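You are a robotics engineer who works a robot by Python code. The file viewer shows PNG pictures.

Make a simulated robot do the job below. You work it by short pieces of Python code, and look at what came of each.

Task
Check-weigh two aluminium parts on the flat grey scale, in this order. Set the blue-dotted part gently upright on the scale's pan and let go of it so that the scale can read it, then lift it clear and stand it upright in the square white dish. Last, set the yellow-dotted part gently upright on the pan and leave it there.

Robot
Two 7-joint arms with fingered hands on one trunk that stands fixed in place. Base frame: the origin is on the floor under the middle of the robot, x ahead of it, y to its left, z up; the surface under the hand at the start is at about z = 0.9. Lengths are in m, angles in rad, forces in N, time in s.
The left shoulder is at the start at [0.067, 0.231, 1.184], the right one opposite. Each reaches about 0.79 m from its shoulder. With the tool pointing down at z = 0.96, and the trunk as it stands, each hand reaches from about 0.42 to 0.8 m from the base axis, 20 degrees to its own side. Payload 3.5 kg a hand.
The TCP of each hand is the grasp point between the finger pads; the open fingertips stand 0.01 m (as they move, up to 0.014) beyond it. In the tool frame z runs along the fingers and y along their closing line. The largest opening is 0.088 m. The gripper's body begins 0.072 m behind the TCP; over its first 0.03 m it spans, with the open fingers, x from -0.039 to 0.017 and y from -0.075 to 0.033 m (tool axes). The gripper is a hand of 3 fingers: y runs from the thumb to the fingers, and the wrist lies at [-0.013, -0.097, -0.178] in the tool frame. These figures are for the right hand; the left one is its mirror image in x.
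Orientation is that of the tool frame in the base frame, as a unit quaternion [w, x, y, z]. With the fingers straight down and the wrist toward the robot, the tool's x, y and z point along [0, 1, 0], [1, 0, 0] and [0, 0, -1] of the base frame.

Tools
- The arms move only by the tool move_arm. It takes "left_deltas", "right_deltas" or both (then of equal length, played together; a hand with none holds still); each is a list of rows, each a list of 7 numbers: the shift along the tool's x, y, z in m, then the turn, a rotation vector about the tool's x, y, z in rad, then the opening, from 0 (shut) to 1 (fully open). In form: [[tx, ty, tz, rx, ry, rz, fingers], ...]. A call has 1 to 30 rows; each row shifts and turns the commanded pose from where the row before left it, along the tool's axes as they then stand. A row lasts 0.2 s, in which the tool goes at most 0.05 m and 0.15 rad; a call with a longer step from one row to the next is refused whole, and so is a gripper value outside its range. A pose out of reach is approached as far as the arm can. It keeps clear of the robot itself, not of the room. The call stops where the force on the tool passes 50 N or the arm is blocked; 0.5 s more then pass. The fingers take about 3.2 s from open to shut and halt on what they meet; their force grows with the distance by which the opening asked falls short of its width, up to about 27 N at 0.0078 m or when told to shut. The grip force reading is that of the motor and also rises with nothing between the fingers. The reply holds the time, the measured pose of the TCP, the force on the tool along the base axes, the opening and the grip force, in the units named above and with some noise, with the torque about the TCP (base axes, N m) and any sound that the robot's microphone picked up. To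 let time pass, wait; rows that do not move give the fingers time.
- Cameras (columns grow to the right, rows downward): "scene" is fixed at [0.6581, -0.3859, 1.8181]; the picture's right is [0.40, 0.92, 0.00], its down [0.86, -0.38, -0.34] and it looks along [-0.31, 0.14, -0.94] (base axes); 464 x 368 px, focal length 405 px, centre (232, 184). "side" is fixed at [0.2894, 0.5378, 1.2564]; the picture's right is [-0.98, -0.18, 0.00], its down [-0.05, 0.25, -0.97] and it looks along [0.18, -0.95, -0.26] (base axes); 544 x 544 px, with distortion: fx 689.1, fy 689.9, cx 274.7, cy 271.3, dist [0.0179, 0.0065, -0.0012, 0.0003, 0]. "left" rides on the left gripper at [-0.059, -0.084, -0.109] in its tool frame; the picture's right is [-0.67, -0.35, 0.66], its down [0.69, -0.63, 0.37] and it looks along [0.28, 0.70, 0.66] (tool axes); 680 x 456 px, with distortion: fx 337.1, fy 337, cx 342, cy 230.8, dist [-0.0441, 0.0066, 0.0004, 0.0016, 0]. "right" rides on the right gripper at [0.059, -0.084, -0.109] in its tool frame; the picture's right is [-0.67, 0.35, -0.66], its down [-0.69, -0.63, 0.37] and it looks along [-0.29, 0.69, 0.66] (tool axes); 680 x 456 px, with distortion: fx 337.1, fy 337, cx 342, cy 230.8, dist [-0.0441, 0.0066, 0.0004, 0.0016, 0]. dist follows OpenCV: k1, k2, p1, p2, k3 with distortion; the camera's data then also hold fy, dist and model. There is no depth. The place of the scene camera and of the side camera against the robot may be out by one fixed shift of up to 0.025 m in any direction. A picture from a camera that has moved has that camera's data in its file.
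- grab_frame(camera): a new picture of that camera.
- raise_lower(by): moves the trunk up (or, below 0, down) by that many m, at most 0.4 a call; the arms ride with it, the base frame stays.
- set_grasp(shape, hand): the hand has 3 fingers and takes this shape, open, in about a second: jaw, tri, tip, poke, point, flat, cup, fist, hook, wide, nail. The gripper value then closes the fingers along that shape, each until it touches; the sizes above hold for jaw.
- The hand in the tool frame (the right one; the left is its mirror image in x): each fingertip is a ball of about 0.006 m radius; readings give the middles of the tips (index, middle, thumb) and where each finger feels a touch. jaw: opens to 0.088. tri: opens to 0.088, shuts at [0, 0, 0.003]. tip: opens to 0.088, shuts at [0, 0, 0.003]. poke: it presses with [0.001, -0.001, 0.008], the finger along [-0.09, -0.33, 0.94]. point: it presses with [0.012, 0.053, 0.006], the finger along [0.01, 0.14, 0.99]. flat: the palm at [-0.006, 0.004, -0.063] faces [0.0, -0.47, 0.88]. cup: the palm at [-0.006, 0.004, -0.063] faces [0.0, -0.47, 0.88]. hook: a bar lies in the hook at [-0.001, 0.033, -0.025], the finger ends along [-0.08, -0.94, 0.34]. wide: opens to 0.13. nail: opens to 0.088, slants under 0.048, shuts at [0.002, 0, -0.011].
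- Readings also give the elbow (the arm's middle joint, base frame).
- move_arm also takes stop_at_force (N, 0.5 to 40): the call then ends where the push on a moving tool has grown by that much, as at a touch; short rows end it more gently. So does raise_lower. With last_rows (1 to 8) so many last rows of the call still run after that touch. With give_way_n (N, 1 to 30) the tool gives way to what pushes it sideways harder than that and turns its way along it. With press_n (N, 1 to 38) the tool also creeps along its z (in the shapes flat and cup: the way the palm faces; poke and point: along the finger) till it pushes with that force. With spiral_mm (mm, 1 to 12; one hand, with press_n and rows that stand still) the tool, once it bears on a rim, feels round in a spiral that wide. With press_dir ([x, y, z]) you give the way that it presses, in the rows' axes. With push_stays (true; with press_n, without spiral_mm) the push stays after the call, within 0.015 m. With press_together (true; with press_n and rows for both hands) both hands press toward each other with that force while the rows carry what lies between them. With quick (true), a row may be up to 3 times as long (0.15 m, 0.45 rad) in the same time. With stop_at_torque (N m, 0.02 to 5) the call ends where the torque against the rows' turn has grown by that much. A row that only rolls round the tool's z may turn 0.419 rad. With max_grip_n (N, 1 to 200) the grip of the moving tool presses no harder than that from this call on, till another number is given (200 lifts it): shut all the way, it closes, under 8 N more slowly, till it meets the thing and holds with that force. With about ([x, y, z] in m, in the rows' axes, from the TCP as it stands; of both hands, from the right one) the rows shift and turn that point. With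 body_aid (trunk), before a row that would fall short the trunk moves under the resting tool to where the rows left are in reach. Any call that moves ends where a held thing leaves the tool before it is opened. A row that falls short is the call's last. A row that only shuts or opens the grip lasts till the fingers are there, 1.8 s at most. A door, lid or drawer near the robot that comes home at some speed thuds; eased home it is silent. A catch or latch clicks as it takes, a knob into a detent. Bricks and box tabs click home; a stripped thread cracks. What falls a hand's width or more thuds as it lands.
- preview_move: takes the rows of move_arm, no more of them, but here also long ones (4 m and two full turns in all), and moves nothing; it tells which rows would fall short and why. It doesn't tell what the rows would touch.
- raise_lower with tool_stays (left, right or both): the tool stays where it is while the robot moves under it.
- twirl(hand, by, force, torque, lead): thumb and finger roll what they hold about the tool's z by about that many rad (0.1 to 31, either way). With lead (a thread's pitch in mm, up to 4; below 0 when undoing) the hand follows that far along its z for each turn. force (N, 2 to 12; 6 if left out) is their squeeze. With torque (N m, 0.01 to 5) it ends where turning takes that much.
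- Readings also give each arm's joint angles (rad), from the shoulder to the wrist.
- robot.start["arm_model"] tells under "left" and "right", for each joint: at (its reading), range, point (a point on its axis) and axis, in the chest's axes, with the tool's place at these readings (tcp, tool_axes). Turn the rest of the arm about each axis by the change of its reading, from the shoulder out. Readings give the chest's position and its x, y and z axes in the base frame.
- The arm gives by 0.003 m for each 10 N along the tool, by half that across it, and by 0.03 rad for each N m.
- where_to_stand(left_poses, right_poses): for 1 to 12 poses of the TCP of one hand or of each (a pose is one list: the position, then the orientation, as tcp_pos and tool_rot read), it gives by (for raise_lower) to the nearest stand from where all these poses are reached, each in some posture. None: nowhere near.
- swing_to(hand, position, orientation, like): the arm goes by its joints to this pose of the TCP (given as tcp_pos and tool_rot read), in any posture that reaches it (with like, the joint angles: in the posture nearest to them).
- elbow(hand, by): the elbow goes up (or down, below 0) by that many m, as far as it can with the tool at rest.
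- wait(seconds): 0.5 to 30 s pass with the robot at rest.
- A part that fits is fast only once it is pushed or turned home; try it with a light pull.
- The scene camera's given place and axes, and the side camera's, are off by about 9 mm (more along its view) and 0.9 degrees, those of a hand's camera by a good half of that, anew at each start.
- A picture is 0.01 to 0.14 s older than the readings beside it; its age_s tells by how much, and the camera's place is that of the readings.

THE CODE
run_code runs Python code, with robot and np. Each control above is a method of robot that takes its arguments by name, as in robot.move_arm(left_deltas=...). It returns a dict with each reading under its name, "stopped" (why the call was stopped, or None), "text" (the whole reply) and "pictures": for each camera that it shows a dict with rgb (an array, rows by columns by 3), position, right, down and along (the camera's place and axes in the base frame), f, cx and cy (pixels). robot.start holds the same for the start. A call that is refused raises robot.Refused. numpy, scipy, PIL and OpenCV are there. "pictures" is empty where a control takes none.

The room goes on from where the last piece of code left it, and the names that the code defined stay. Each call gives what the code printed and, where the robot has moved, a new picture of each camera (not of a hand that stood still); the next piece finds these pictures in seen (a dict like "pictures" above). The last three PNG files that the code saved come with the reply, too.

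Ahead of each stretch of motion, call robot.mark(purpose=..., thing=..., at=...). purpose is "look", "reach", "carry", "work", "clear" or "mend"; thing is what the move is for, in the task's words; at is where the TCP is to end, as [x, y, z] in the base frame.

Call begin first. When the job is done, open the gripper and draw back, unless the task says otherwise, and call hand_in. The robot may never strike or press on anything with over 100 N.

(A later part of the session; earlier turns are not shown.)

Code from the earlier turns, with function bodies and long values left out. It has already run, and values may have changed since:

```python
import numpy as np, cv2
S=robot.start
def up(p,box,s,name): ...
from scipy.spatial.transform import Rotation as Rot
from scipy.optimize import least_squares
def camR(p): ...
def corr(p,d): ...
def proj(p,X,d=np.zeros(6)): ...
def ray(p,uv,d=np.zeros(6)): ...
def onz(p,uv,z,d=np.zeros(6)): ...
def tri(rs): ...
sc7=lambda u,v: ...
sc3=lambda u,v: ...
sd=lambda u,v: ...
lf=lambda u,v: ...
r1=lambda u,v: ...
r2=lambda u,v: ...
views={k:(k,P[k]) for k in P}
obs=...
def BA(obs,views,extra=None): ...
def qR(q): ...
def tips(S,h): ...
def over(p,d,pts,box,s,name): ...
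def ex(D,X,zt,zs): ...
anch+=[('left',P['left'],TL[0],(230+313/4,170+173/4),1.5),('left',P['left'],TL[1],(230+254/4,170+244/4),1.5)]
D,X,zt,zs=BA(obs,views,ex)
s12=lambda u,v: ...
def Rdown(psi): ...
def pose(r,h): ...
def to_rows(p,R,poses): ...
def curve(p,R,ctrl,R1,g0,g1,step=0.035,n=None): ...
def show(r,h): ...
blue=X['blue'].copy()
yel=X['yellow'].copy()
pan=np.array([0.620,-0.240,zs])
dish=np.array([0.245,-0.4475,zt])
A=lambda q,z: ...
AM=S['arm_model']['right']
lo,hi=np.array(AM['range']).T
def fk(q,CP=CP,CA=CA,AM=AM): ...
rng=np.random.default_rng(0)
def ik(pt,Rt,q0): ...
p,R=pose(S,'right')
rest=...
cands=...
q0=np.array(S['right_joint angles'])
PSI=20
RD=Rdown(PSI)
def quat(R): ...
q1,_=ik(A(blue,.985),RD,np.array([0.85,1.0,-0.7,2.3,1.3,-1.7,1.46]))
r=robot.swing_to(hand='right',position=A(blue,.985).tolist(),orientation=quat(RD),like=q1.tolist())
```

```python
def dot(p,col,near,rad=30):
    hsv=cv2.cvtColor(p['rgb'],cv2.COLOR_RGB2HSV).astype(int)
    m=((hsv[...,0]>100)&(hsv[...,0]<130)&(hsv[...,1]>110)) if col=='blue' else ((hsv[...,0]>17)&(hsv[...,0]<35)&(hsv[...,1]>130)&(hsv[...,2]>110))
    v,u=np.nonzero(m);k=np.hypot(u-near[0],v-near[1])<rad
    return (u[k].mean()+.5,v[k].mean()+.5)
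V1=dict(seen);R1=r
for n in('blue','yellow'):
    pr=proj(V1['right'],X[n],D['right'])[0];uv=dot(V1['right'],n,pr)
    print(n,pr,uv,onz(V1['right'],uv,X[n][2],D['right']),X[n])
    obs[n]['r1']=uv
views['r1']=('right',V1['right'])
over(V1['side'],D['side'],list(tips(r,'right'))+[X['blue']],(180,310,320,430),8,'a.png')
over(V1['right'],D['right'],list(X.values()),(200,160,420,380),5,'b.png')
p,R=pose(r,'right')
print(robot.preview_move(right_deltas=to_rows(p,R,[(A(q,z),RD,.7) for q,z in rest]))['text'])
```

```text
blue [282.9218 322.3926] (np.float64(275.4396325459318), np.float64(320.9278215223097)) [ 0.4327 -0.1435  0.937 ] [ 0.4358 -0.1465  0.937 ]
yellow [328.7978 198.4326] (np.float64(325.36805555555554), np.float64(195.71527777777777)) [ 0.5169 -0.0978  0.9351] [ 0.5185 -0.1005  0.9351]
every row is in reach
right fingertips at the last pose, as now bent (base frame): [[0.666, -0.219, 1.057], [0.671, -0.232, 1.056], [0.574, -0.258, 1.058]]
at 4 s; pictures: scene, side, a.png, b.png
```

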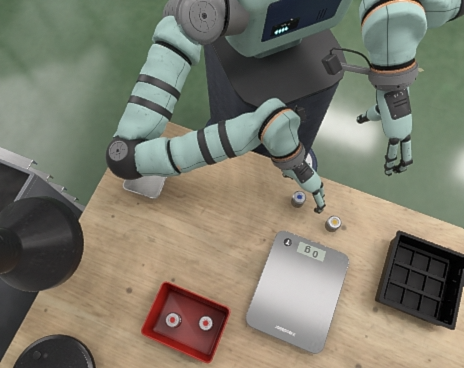

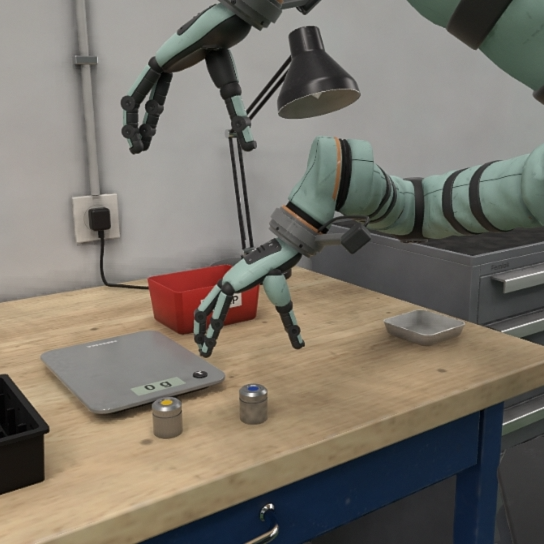

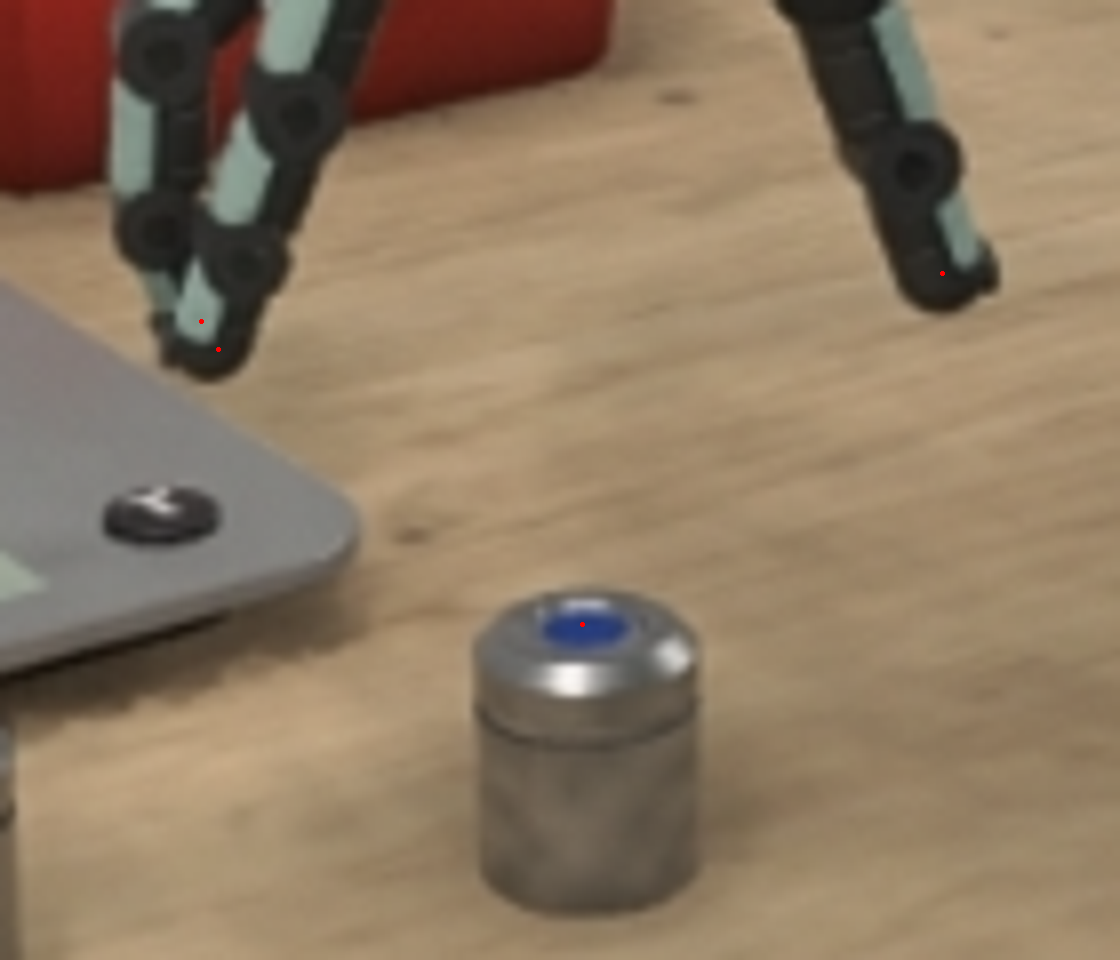

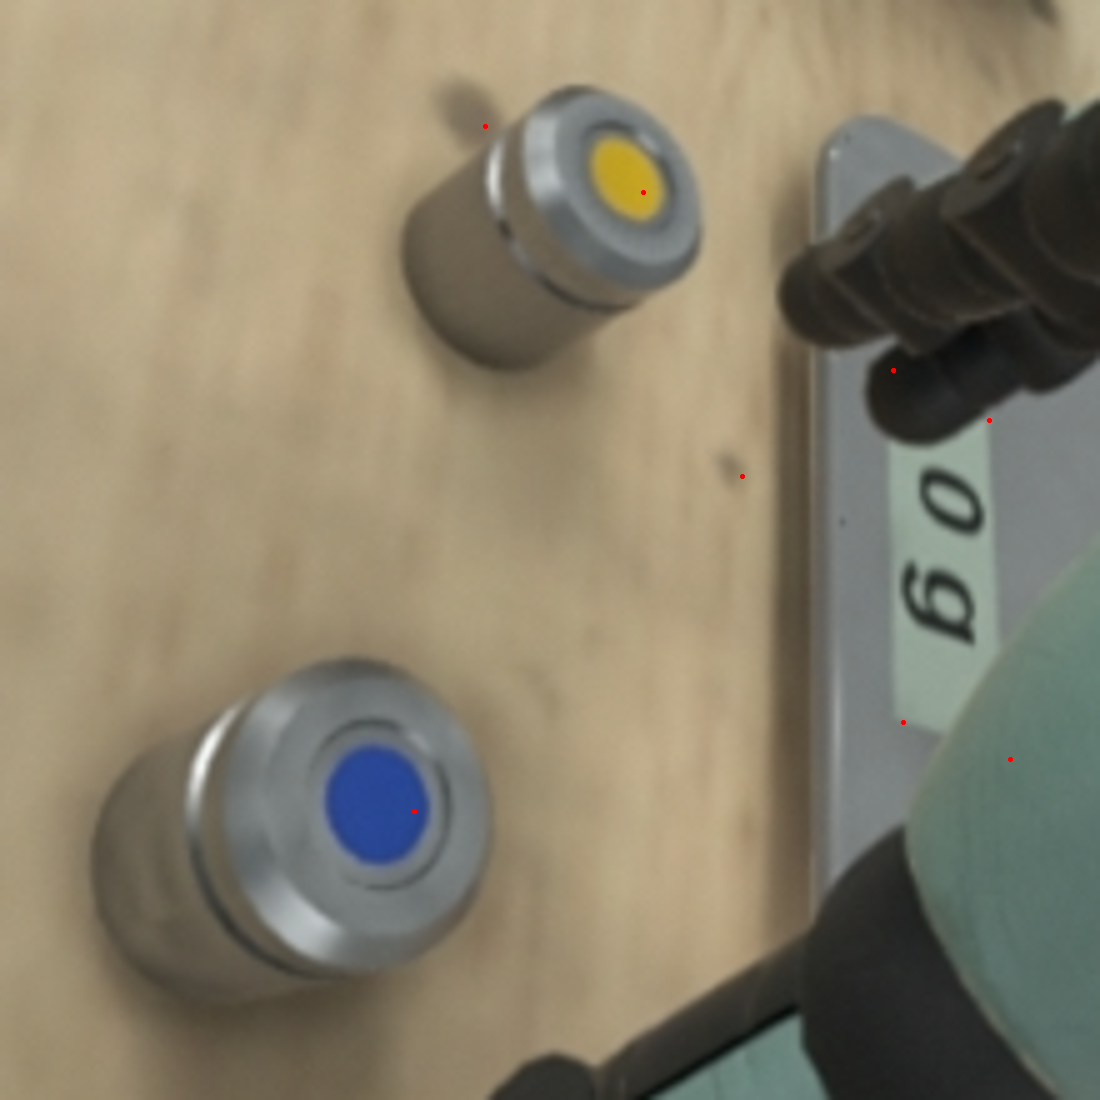

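```python
b5=lambda u,v:(200+u/5,160+v/5)
obs['k1']['r1']=b5(468,113);obs['k3']['r1']=b5(731,470);obs['d1']['r1']=b5(894,716)
T1=tips(R1,'right')
anch+=[('side',V1['side'],T1[2],(180+941/8,310+271/8),0.8),('side',V1['side'],T1[0],(180+211/8,310+340/8),0.8)]
D,X,zt,zs=BA(obs,views,ex)
print(zt,zs,X['blue'],X['yellow'])
for c in D: print(c,D[c])
print(np.round(ex(D,X,zt,zs),1))
for n in X: print(n,X[n],[np.round(proj(views[v][1],X[n],D[views[v][0]])[0]-uv,1) for v,uv in obs[n].items()])
def ring(c,z,rad=0.0153): return [[c[0]+rad*np.cos(a),c[1]+rad*np.sin(a),z] for a in np.linspace(0,2*np.pi,24,endpoint=False)]
def ball(p,d,c,rad=0.006):
    o,_=corr(p,d);v=(c-o)/np.linalg.norm(c-o);a=np.cross(v,[1,0,0.]);a/=np.linalg.norm(a);b=np.cross(v,a)
    return [c+rad*(a*np.cos(t)+b*np.sin(t)) for t in np.linspace(0,2*np.pi,16,endpoint=False)]
over(V1['right'],D['right'],ring(X['blue'],zt)+ring(X['blue'],X['blue'][2]-.003)+ring(X['yellow'],zt)+sum([ball(V1['right'],D['right'],t) for t in T1],[]),(200,160,420,456),4,'b.png')
```

```text
cost 33.416901227353804 175 max 3.538397676572619 sd [0.0008 0.0008 0.0007 0.0006 0.0009]
0.900288000307237 0.9180604043465258 [ 0.4345 -0.1446  0.9357] [ 0.5176 -0.0984  0.9344]
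scene [-0.0161 -0.0009  0.0127  0.0082 -0.0072 -0.0098]
side [ 0.0088  0.0101  0.0012  0.0079 -0.0033  0.008 ]
left [ 0.0076  0.0023 -0.0036 -0.0077 -0.0006  0.0054]
right [-0.0022  0.0003  0.0106  0.0002 -0.0089  0.0059]
[-0.2 -0.8 -0.9  0.2  0.1  0.6  0.1  0.  -0.4  0.6 -0.9  0.  -1.1 -1.1
  0.8 -1.   1.1  0.  -0.7 -0.8  0.7 -0.1]
blue [ 0.4345 -0.1446  0.9357] [array([ 0., -0.]), array([0.5, 0.6]), array([-0.1,  0.5]), array([ 0.6, -0. ])]
yellow [ 0.5176 -0.0984  0.9344] [array([ 0.2, -0.1]), array([-0.1, -0. ]), array([-0.1,  0.1]), array([0.1, 0.2])]
d1 [ 0.5247 -0.1851  0.9183] [array([0.2, 0.1]), array([0.3, 0.2]), array([-0.2,  0.1]), array([ 0.5, -0.3]), array([-0.4,  0.2])]
d2 [ 0.5678 -0.1422  0.918 ] [array([0.1, 0.5]), array([0.7, 0.1]), array([-0.4, -0.3]), array([-0.1, -0.1])]
d3 [ 0.5842 -0.1596  0.9181] [array([-0.2, -0.3]), array([-0.4,  0. ]), array([ 0.2, -0.2]), array([-0.3,  0.1])]
d4 [ 0.5412 -0.2024  0.9183] [array([ 0.1, -0.4]), array([-1.1,  0.1]), array([0.7, 0.2]), array([-0.2,  0.2])]
logo [ 0.6796 -0.296   0.9177] [array([-0. , -0.3]), array([ 0.6, -0.5]), array([-0.9, -0.4]), array([-0.1,  0.2])]
k1 [ 0.5323 -0.074   0.9003] [array([ 0.1, -0.1]), array([-0. ,  0.2]), array([-0.2,  0.3]), array([0.2, 0.2])]
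k2 [ 0.4873 -0.2535  0.9003] [array([ 0.3, -0. ]), array([-0.1,  0.1]), array([0.3, 0.1]), array([ 0.2, -0.3])]
k3 [ 0.5415 -0.1436  0.9003] [array([0.1, 0. ]), array([-0. , -0.1]), array([-0.1,  0.3]), array([-0. , -0.1])]
k5 [ 0.2237 -0.318   0.9003] [array([-0.1,  0. ]), array([-0. ,  0.2])]
k6 [ 0.4726 -0.5711  0.9002] [array([ 0.1, -0. ]), array([-0. , -0.4]), array([-0.1,  0. ])]
k7 [ 0.4892 -0.4751  0.9003] [array([0.1, 0.1]), array([-0. , -0.2]), array([-0.1,  0.1])]
k8 [ 0.298  -0.5539  0.9003] [array([-0.2, -0.2]), array([0.1, 0.2]), array([ 0. , -0.1])]
k9 [ 0.2916 -0.4905  0.9003] [array([-0.1,  0.2]), array([-0.1,  0. ])]
red1 [ 0.6024 -0.4413  0.9383] [array([-0.2,  0.1]), array([-0.1, -0.1])]
red2 [ 0.5705 -0.5012  0.9385] [array([-0.1,  0. ]), array([-0., -0.])]
at 4 s; pictures: b.png
```

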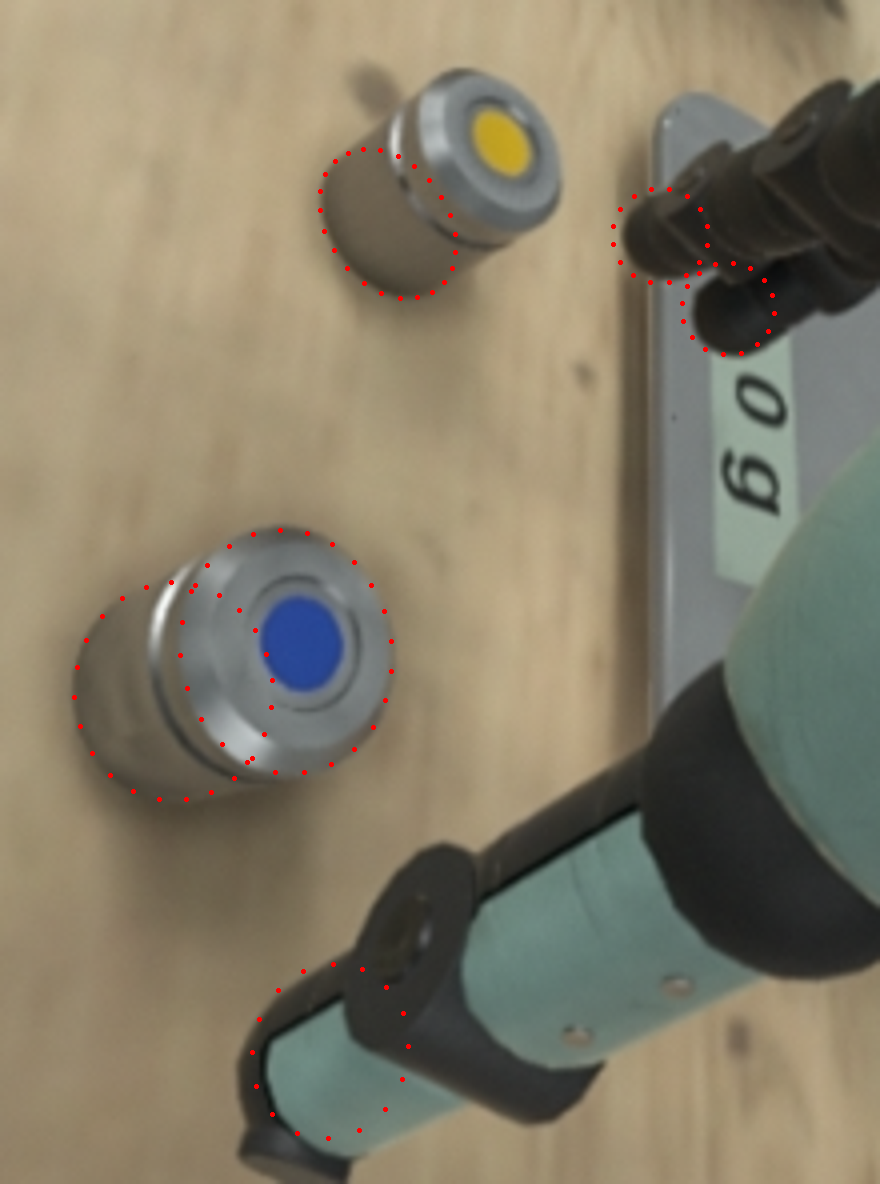

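```python
blue=X['blue'].copy();yel=X['yellow'].copy()
gb=A(blue,0.926)+0.0012*RD[:,0]
cmd=(A(np.array([0.4358,-0.1465]),.985),RD,1.0)
def go(ctrl,g=None,R1=None,step=0.04,n=None,**kw):
    global cmd,r
    p,R,g0=cmd
    W=curve(p,R,ctrl,R if R1 is None else R1,g0,g0 if g is None else g,step,n)
    r=robot.move_arm(right_deltas=to_rows(p,R,W),**kw);cmd=W[-1]
    if r['stopped']: cmd=(*pose(r,'right'),cmd[2])
    show(r,'right');print('   aim',W[-1][0]);return r
robot.mark(purpose='reach',thing='blue-dotted part',at=gb.tolist())
r=go([A(gb,.96),gb],g=0.58,n=8)
```

```text
t 5.6 stopped None
   right_tcp_pos [0.4344, -0.1433, 0.9253]
   right_tool_rot [-0.001, 0.574, 0.819, -0.001]
   right_contact_force [-1.2, -0.4, -0.6]
   right_wrist_torque [-0.02, 0.0, -0.01]
   right_gripper_width 0.05
   right_grasp_force 0.1
   right_shape jaw
   right_fingertips [[0.0047, 0.0313, 0.0036], [-0.0099, 0.0309, 0.004], [-0.0004, -0.0303, 0.0029]]
   right_joint angles [0.838, 0.986, -0.75, 2.306, 1.269, -1.723, 1.463]
   right_elbow [0.2461, -0.448, 1.0432]
   right joints allow a turn about the tool's z of [0.873, -2.618]
   chest position [0.0111, -0.001, 1.1589]
   aim [ 0.4341 -0.1435  0.926 ]
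at 6 s; pictures: scene, right, side
```

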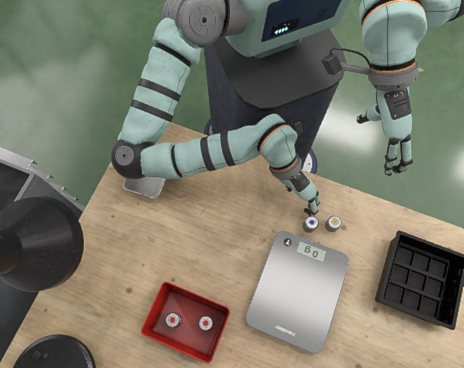

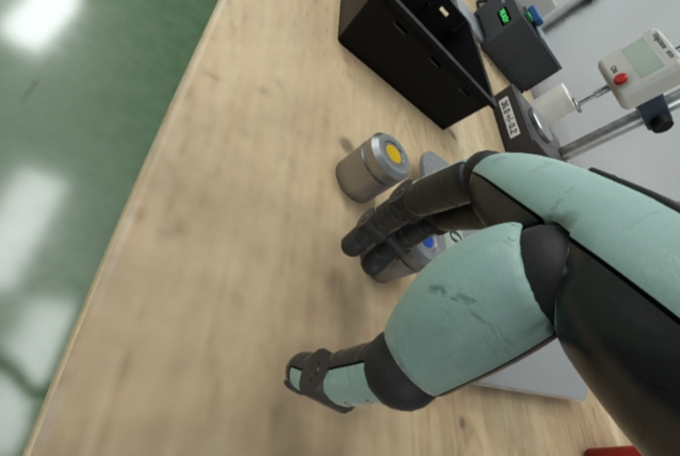

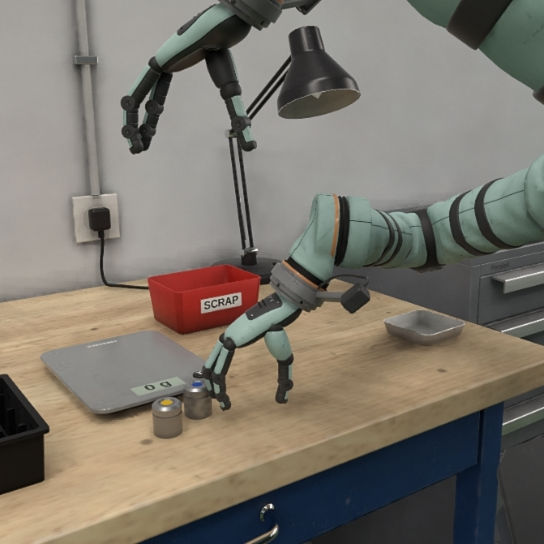

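```python
print(r['text'])
V2=dict(seen);R2=r
G={c:robot.grab_frame(camera=c)['pictures'][c] for c in ('left','side','scene','right')}
for V in (V2,G):
  for n,near in (('blue',{'scene':(311,222),'side':(198,383),'left':(560,290)}),('yellow',{'scene':(334,222),'side':(166,402),'left':(507,295)})):
    rs=[]
    for c in near:
        uv=dot(V[c],n,near[c],45 if (c=='left' and n=='blue') else 10)
        if np.isnan(uv[0]):continue
        print(n,c,np.round(uv,1),onz(V[c],uv,X[n][2],D[c]));rs.append(ray(V[c],uv,D[c]))
    print(tri(rs))
up(G['side'],(140,330,310,450),8,'a.png')
up(G['left'],(440,140,680,400),4,'b.png')
up(G['right'],(300,110,500,310),5,'c.png')
print(tips(r,'right'))
```

```text
clock: 5.6
left_tcp_pos: [0.4682, -0.068, 1.2046]
left_tool_rot: [0.0, 0.707, 0.707, 0.0]
left_contact_force: [1.1, -0.1, 0.4]
left_wrist_torque: [0.0, -0.01, 0.01]
left_gripper_width: 0.0876
left_grasp_force: 0.0
left_shape: jaw
left_fingertips: [[-0.0057, 0.0494, 0.0012], [0.0092, 0.0501, 0.0034], [-0.0001, -0.05, 0.0008]]
left_joint angles: [2.278, 0.586, -1.381, 1.555, 2.135, -1.857, 2.059]
left_elbow: [0.3116, 0.2288, 1.3587]
right_tcp_pos: [0.4344, -0.1433, 0.9253]
right_tool_rot: [-0.001, 0.574, 0.819, -0.001]
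right_contact_force: [-1.2, -0.4, -0.6]
right_wrist_torque: [-0.02, 0.0, -0.01]
right_gripper_width: 0.05
right_grasp_force: 0.1
right_shape: jaw
right_fingertips: [[0.0047, 0.0313, 0.0036], [-0.0099, 0.0309, 0.004], [-0.0004, -0.0303, 0.0029]]
right_joint angles: [0.838, 0.986, -0.75, 2.306, 1.269, -1.723, 1.463]
right_elbow: [0.2461, -0.448, 1.0432]
right joints allow a turn about the tool's z of: [0.873, -2.618]
trunk travel left (down, up): [-0.236, 0.219]
chest position: [0.0111, -0.001, 1.1589]
chest axes: [[0.9915, 0.0001, -0.1301], [0.0, 1.0, 0.0011], [0.1301, -0.0011, 0.9915]]
blue scene [311.6 222.4] [ 0.4985 -0.1468  0.9357]
blue side [197.3 384.5] [ 0.4981 -0.1454  0.9357]
blue left [557.1 278.8] [ 0.4984 -0.1457  0.9357]
[ 0.4985 -0.1462  0.9352]
yellow scene [334.5 222. ] [ 0.5175 -0.0994  0.9344]
yellow side [166.6 402.6] [ 0.5173 -0.0977  0.9344]
yellow left [506.8 295. ] [ 0.5171 -0.0986  0.9344]
[ 0.5175 -0.0988  0.9337]
blue scene [311.6 222.4] [ 0.4985 -0.1468  0.9357]
blue side [197.3 384.5] [ 0.4981 -0.1454  0.9357]
blue left [557.1 278.7] [ 0.4985 -0.1457  0.9357]
[ 0.4985 -0.1462  0.9352]
yellow scene [334.5 222. ] [ 0.5175 -0.0994  0.9344]
yellow side [166.5 402.5] [ 0.5175 -0.0979  0.9344]
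yellow left [506.8 295. ] [ 0.5171 -0.0986  0.9344]
[ 0.5175 -0.0988  0.9338]
[[ 0.4622 -0.1282  0.9216]
 [ 0.4668 -0.1421  0.9212]
 [ 0.406  -0.154   0.9225]]
at 6 s; pictures: a.png, b.png, c.png
```

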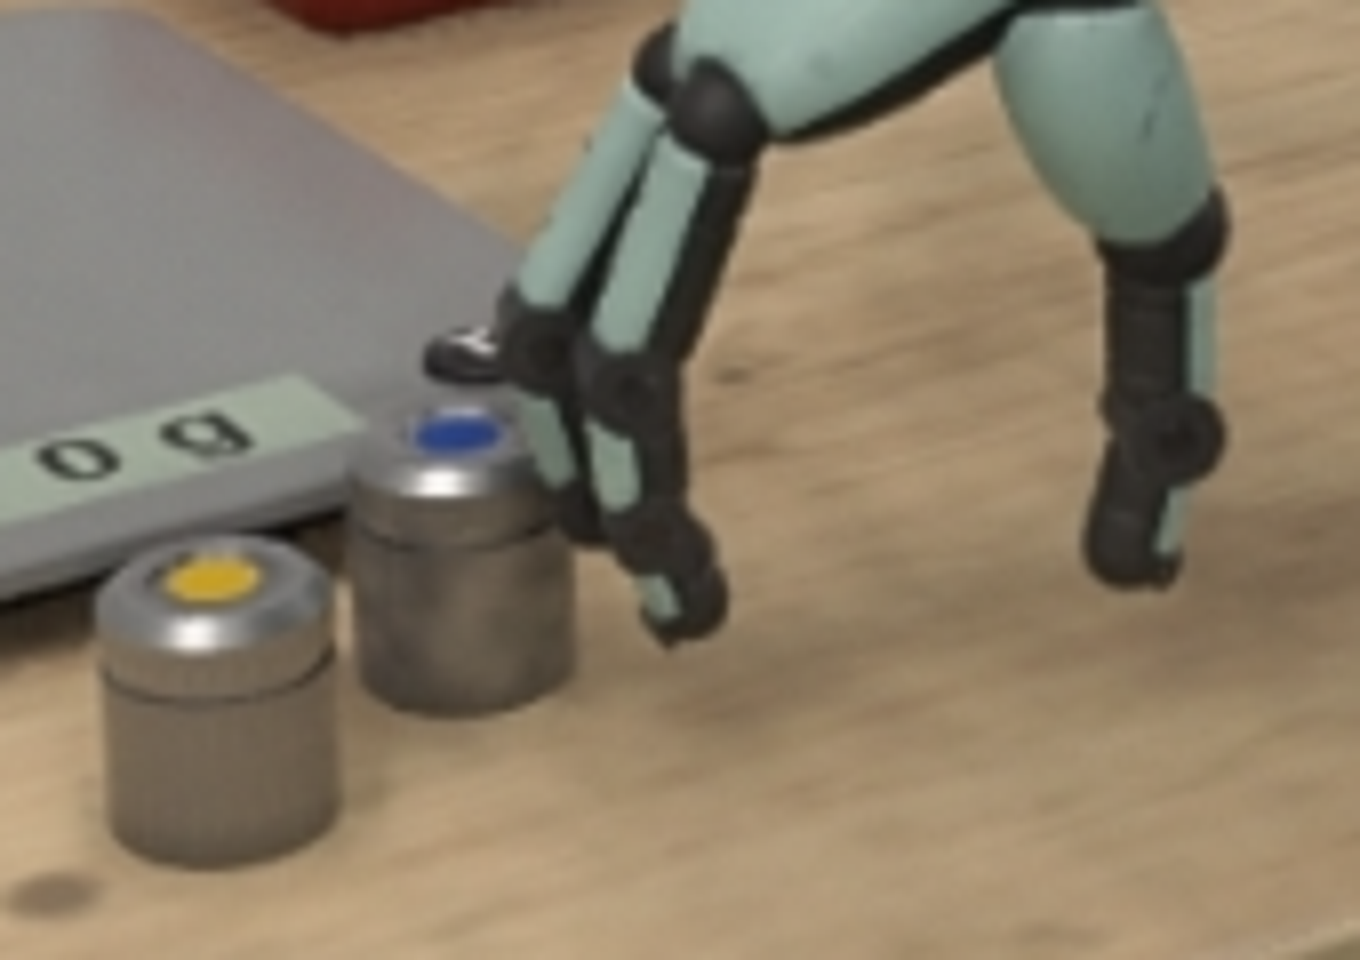

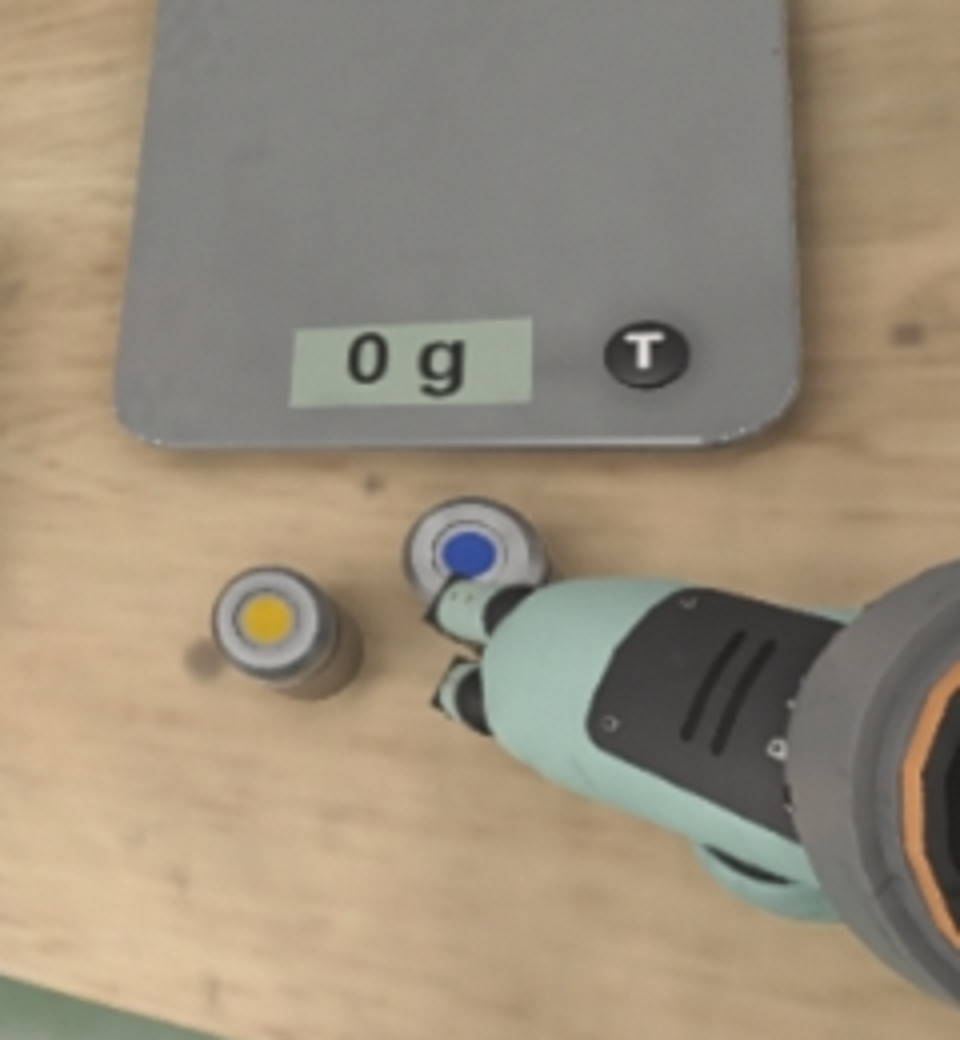

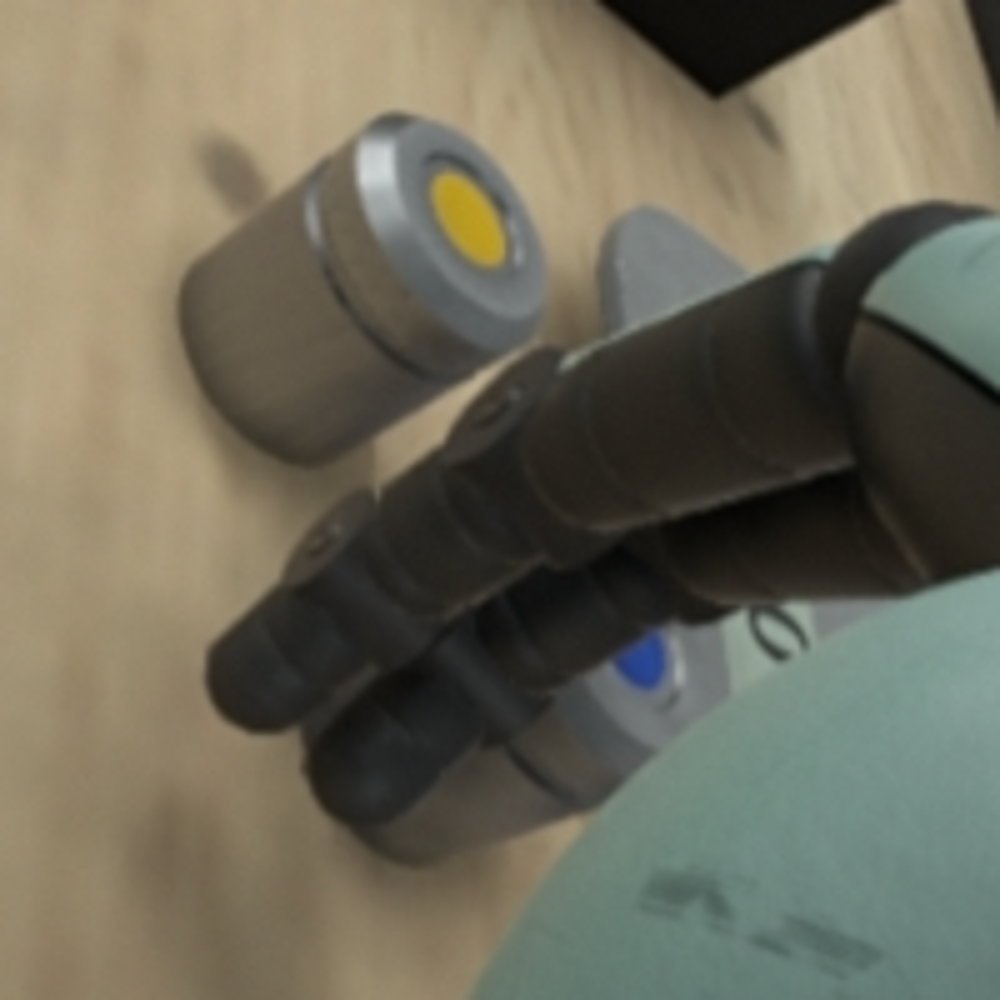

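```python
blue=np.array([0.4982,-0.1457,0.9357])
gb=A(blue,0.9265)+0.0012*RD[:,0]
print('scale edge',[onz(G['left'],(440+u/4,140+447/4),zs,D['left']) for u in (300,450,600)])
p0=cmd[0]
ctrl=[p0+[-0.004,0,0.04],p0+[0.0,0,0.048],A(gb,0.975),A(gb,0.96)]
for q,_,_ in curve(p0,RD,ctrl,RD,.58,.58,n=9): print(q)
robot.mark(purpose='mend',thing='blue-dotted part',at=gb.tolist())
r=go(ctrl,n=9)
```

```text
scale edge [array([ 0.5556, -0.1363,  0.9181]), array([ 0.5288, -0.1633,  0.9181]), array([ 0.5052, -0.1871,  0.9181])]
[ 0.4338 -0.1435  0.929 ]
[ 0.4332 -0.1435  0.9378]
[ 0.4342 -0.1435  0.9511]
[ 0.4434 -0.1437  0.9643]
[ 0.4599 -0.144   0.9697]
[ 0.4764 -0.1442  0.97  ]
[ 0.4895 -0.1444  0.9674]
[ 0.4968 -0.1446  0.9628]
[ 0.4978 -0.1446  0.96  ]
t 7.9 stopped None
   right_tcp_pos [0.499, -0.1445, 0.9607]
   right_tool_rot [0.0, 0.574, 0.819, -0.002]
   right_contact_force [0.8, 0.5, 0.0]
   right_wrist_torque [-0.02, -0.03, -0.04]
   right_gripper_width 0.0505
   right_grasp_force 0.1
   right_shape jaw
   right_fingertips [[0.0047, 0.0313, 0.0036], [-0.0099, 0.0309, 0.004], [0.0, -0.032, 0.003]]
   right_joint angles [0.969, 0.934, -0.698, 2.079, 1.382, -1.702, 1.307]
   right_elbow [0.2764, -0.4282, 1.0655]
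   right joints allow a turn about the tool's z of [1.047, -2.269]
   chest position [0.0113, -0.0008, 1.1598]
   aim [ 0.4978 -0.1446  0.96  ]
at 8 s; pictures: scene, right, side
```

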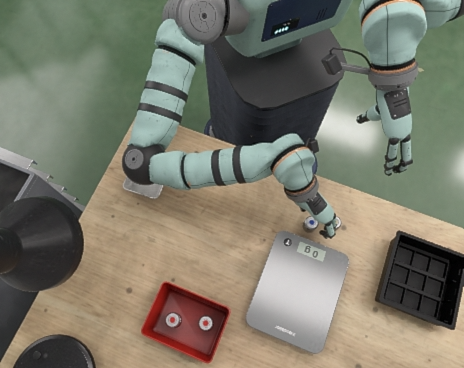

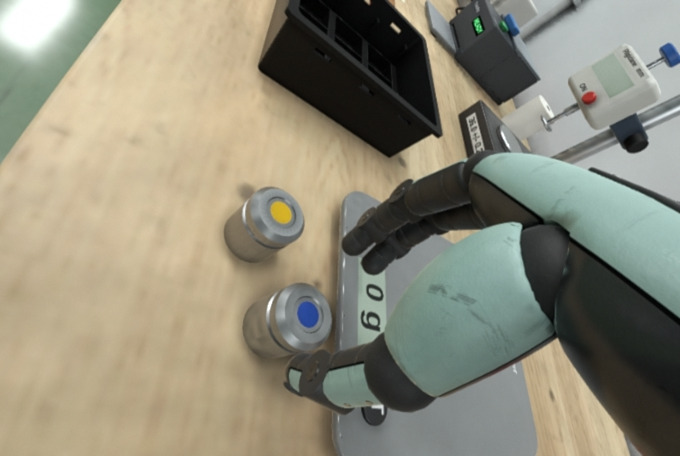

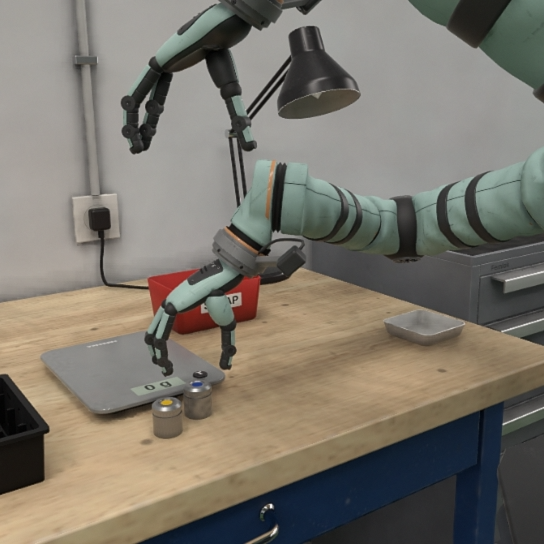

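```python
def loc(p,n,guess,c='right',rad=40):
    uv=dot(p,n,proj(p,guess,D[c])[0],rad);return onz(p,uv,guess[2],D[c])
b=loc(seen['right'],'blue',blue);print(b,loc(seen['right'],'yellow',yel))
assert np.linalg.norm(b-blue)<0.004
blue=(b+blue)/2
gb=A(blue,0.926)+0.0012*RD[:,0]
robot.mark(purpose='reach',thing='blue-dotted part',at=gb.tolist())
r=go([gb],g=0.53,n=5)
b=loc(r['pictures']['right'],'blue',blue);print(b)
if np.linalg.norm(b-blue)<0.004 and not r['stopped']:
    r=robot.move_arm(right_deltas=[[0,0,0,0,0,0,0.0]],max_grip_n=10);cmd=(cmd[0],cmd[1],0.0);show(r,'right')
```

```text
[ 0.4982 -0.1468  0.9357] [ 0.5173 -0.099   0.9344]
t 9.3 stopped None
   right_tcp_pos [0.4963, -0.1454, 0.9252]
   right_tool_rot [-0.001, 0.574, 0.819, -0.001]
   right_contact_force [-0.6, 0.1, 0.3]
   right_wrist_torque [0.02, -0.01, 0.0]
   right_gripper_width 0.0471
   right_grasp_force 0.1
   right_shape jaw
   right_fingertips [[0.0052, 0.0294, 0.003], [-0.0094, 0.0285, 0.0033], [0.0001, -0.0304, 0.0031]]
   right_joint angles [0.894, 0.908, -0.723, 2.063, 1.271, -1.632, 1.265]
   right_elbow [0.2656, -0.4312, 1.0422]
   right joints allow a turn about the tool's z of [1.047, -2.443]
   chest position [0.0114, -0.0008, 1.1598]
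   aim [ 0.4978 -0.1451  0.926 ]
Traceback (most recent call last):
  File "code18", line 10, in <module>
    b=loc(r['pictures']['right'],'blue',blue);print(b)
          ~~~~~~~~~~~~~^^^^^^^^^
KeyError: 'right'
at 9 s; pictures: scene, right, side
```

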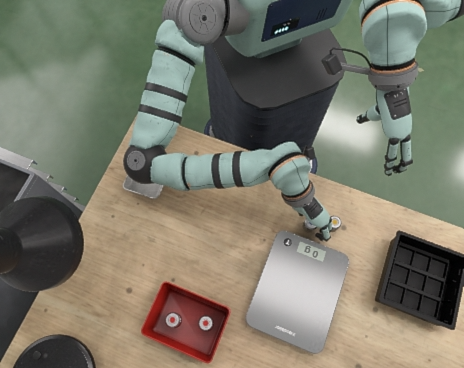

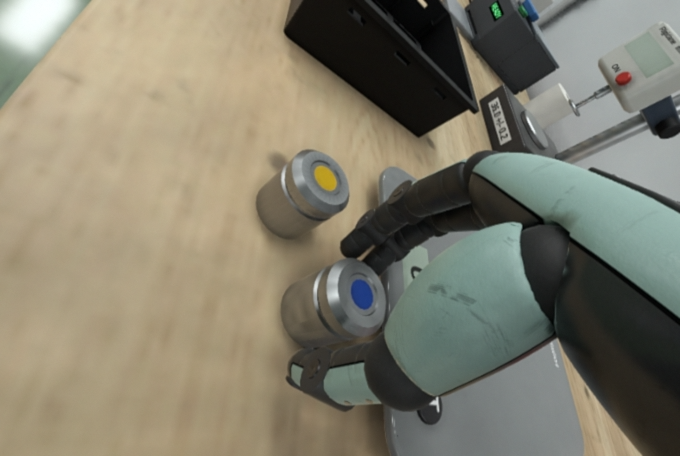

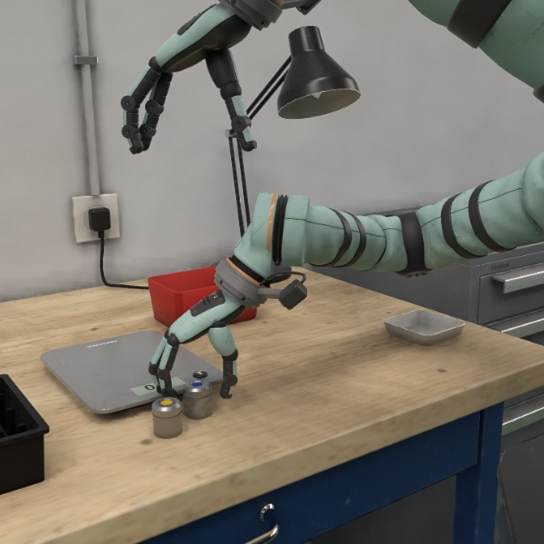

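```python
b=loc(seen['right'],'blue',blue);p,R=pose(r,'right');print(b,R.T@(b-p))
robot.mark(purpose='reach',thing='blue-dotted part',at=gb.tolist())
r=robot.move_arm(right_deltas=[[0,0,0,0,0,0,0.0]],max_grip_n=10);cmd=(cmd[0],cmd[1],0.0);show(r,'right')
```

```text
[ 0.4991 -0.1461  0.9357] [-0.0016  0.0024 -0.0105]
t 11.0 stopped None
   right_tcp_pos [0.4965, -0.1456, 0.9252]
   right_tool_rot [0.0, 0.574, 0.819, 0.0]
   right_contact_force [0.2, 0.2, 0.0]
   right_mean force [0.05, 0.11, -0.01]
   right_wrist_torque [0.03, -0.01, -0.03]
   right_gripper_width 0.0232
   right_grasp_force 9.7
   right_shape jaw
   right_fingertips [[0.0042, 0.017, 0.0033], [-0.0089, 0.0166, 0.0023], [-0.0002, -0.02, 0.0018]]
   right_touch [[0.0037, 0.0137, 0.0045], [-0.0078, 0.0123, 0.003], [0.0002, -0.0164, 0.0025]]
   right_joint angles [0.894, 0.908, -0.723, 2.065, 1.271, -1.632, 1.265]
   right_elbow [0.2655, -0.4278, 1.0444]
   right joints allow a turn about the tool's z of [1.047, -2.443]
   chest position [0.0115, -0.0008, 1.1598]
at 11 s; pictures: scene, right, side
```

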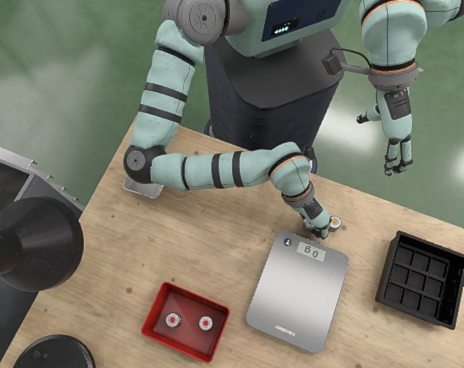

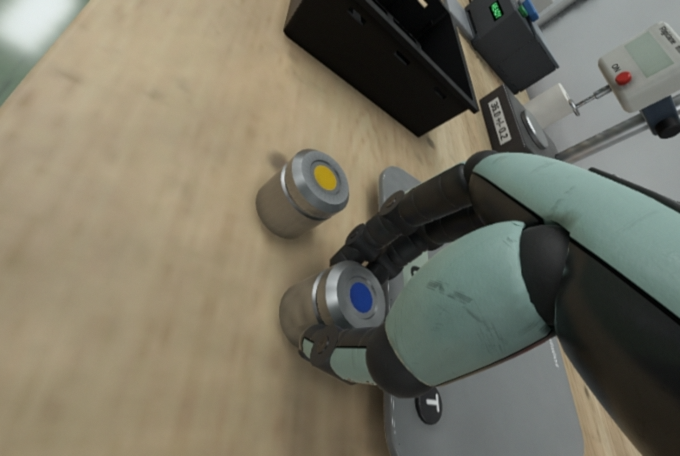

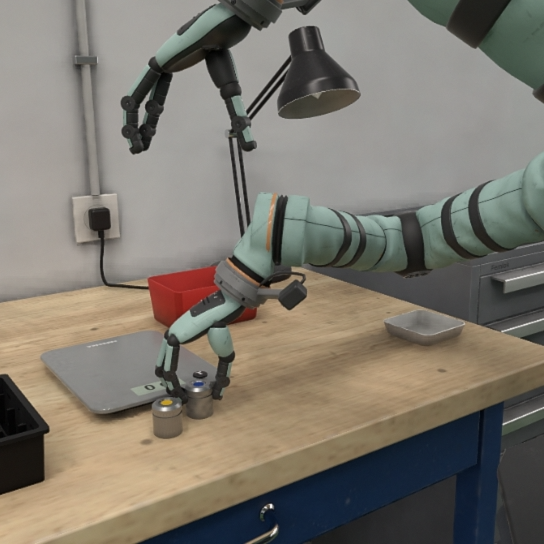

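```python
uv_grip=dot(seen['right'],'blue',(362,297));print(uv_grip)
pan=np.array([0.618,-0.238,zs])
p0=cmd[0]
ctrl=[p0+[0,0,0.06],p0+[0,0,0.08],A(pan,1.005),A(pan,0.952)]
for q,_,_ in curve(p0,RD,ctrl,RD,0,0,n=12): print(q)
robot.mark(purpose='carry',thing='blue-dotted part',at=A(pan,0.943).tolist())
r=go(ctrl,n=12)
g=robot.grab_frame(camera='right')['pictures']['right'];print(dot(g,'blue',(362,297)))
g=robot.grab_frame(camera='side')['pictures']['side']
p,R=pose(r,'right');c=p+R@np.array([-0.002,-0.0015,0])
over(g,D['side'],ring(c,p[2]-0.025),(70,290,210,400),8,'a.png')
```

```text
(np.float64(361.048828125), np.float64(297.57421875))
[ 0.4978 -0.1451  0.9297]
[ 0.4979 -0.1452  0.9404]
[ 0.4994 -0.1463  0.9574]
[ 0.5072 -0.1523  0.9771]
[ 0.5249 -0.1661  0.9896]
[ 0.5467 -0.1829  0.9936]
[ 0.5687 -0.1999  0.992 ]
[ 0.5888 -0.2154  0.9864]
[ 0.6048 -0.2278  0.9772]
[ 0.6147 -0.2354  0.9656]
[ 0.6178 -0.2378  0.9557]
[ 0.618 -0.238  0.952]
t 13.8 stopped None
   right_tcp_pos [0.6171, -0.238, 0.9524]
   right_tool_rot [-0.001, 0.574, 0.819, -0.001]
   right_contact_force [-0.1, 0.4, -2.0]
   right_wrist_torque [0.0, 0.01, -0.01]
   right_gripper_width 0.0218
   right_grasp_force 10.0
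   right_shape jaw
   right_fingertips [[0.0055, 0.0154, 0.0032], [-0.0101, 0.0161, 0.0041], [-0.0003, -0.0201, 0.0033]]
   right_touch [[0.0036, 0.0128, 0.0038], [-0.0086, 0.0129, 0.0042], [0.0002, -0.0166, 0.0035]]
   right_joint angles [1.004, 0.895, -0.574, 1.529, 1.431, -1.459, 0.703]
   right_elbow [0.288, -0.422, 1.0641]
   right joints allow a turn about the tool's z of [1.571, -1.396]
   chest position [0.0131, -0.0007, 1.1583]
   aim [ 0.618 -0.238  0.952]
(np.float64(361.0907258064516), np.float64(299.42540322580646))
at 14 s; pictures: scene, right, side, a.png
```

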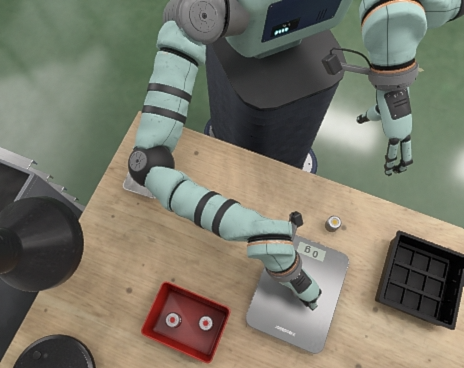

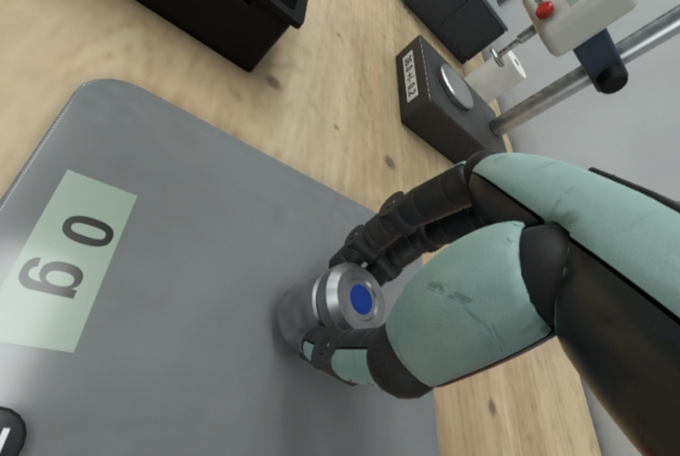

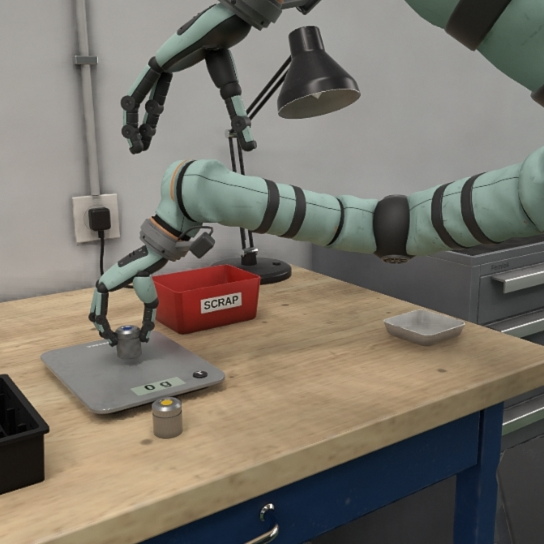

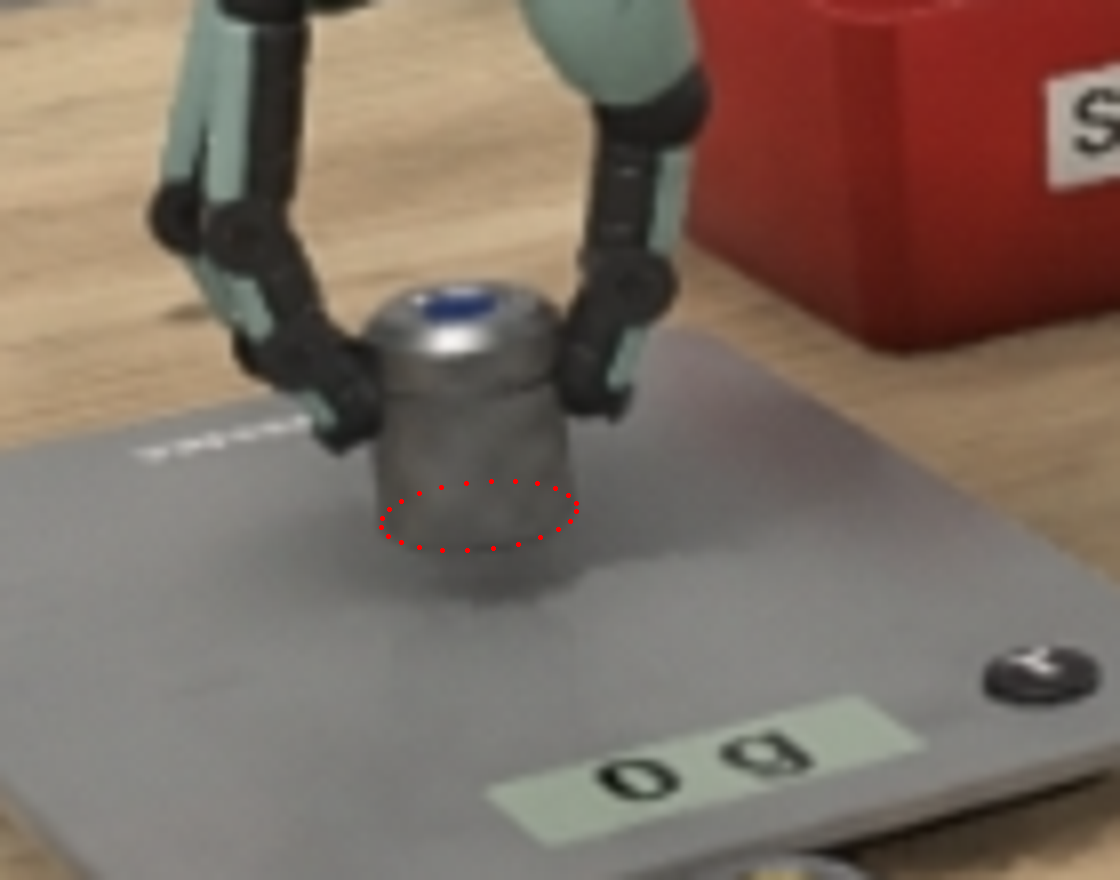

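```python
def setdown(steps,f=1.5):
    global r,cmd
    r=robot.move_arm(right_deltas=[[0,0,s/1000,0,0,0,0.0] for s in steps],stop_at_force=f,max_grip_n=10)
    p,R=pose(r,'right')
    cmd=(A(cmd[0],p[2]) if r['stopped'] else cmd[0]-[0,0,sum(steps)/1000],cmd[1],0.0);show(r,'right')
robot.mark(purpose='carry',thing='blue-dotted part',at=A(pan,0.943).tolist())
setdown([2.5,2,1.5,1,1,.8,.7,.7,.7,.6])
```

```text
t 16.0 stopped stopped in row 8 (right hand): the force on the tool changed by as much as was asked; the commanded pose now lies on the row's line, as far along as the tool got
   right_tcp_pos [0.6171, -0.2368, 0.9433]
   right_tool_rot [0.001, 0.574, 0.819, -0.001]
   right_contact_force [0.3, 0.0, 1.1]
   right_wrist_torque [-0.02, -0.02, -0.02]
   right_gripper_width 0.0222
   right_grasp_force 10.0
   right_shape jaw
   right_fingertips [[0.0055, 0.0154, 0.0032], [-0.0093, 0.0156, 0.0033], [-0.0003, -0.0201, 0.0033]]
   right_touch [[0.0045, 0.0132, 0.0032], [-0.0078, 0.0124, 0.0028], [0.0003, -0.0159, 0.0033]]
   right_joint angles [0.988, 0.888, -0.578, 1.525, 1.41, -1.438, 0.693]
   right_elbow [0.2852, -0.4194, 1.0627]
   right joints allow a turn about the tool's z of [1.571, -1.396]
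   chest position [0.0128, -0.0007, 1.1582]
at 16 s; pictures: scene, right, side
```

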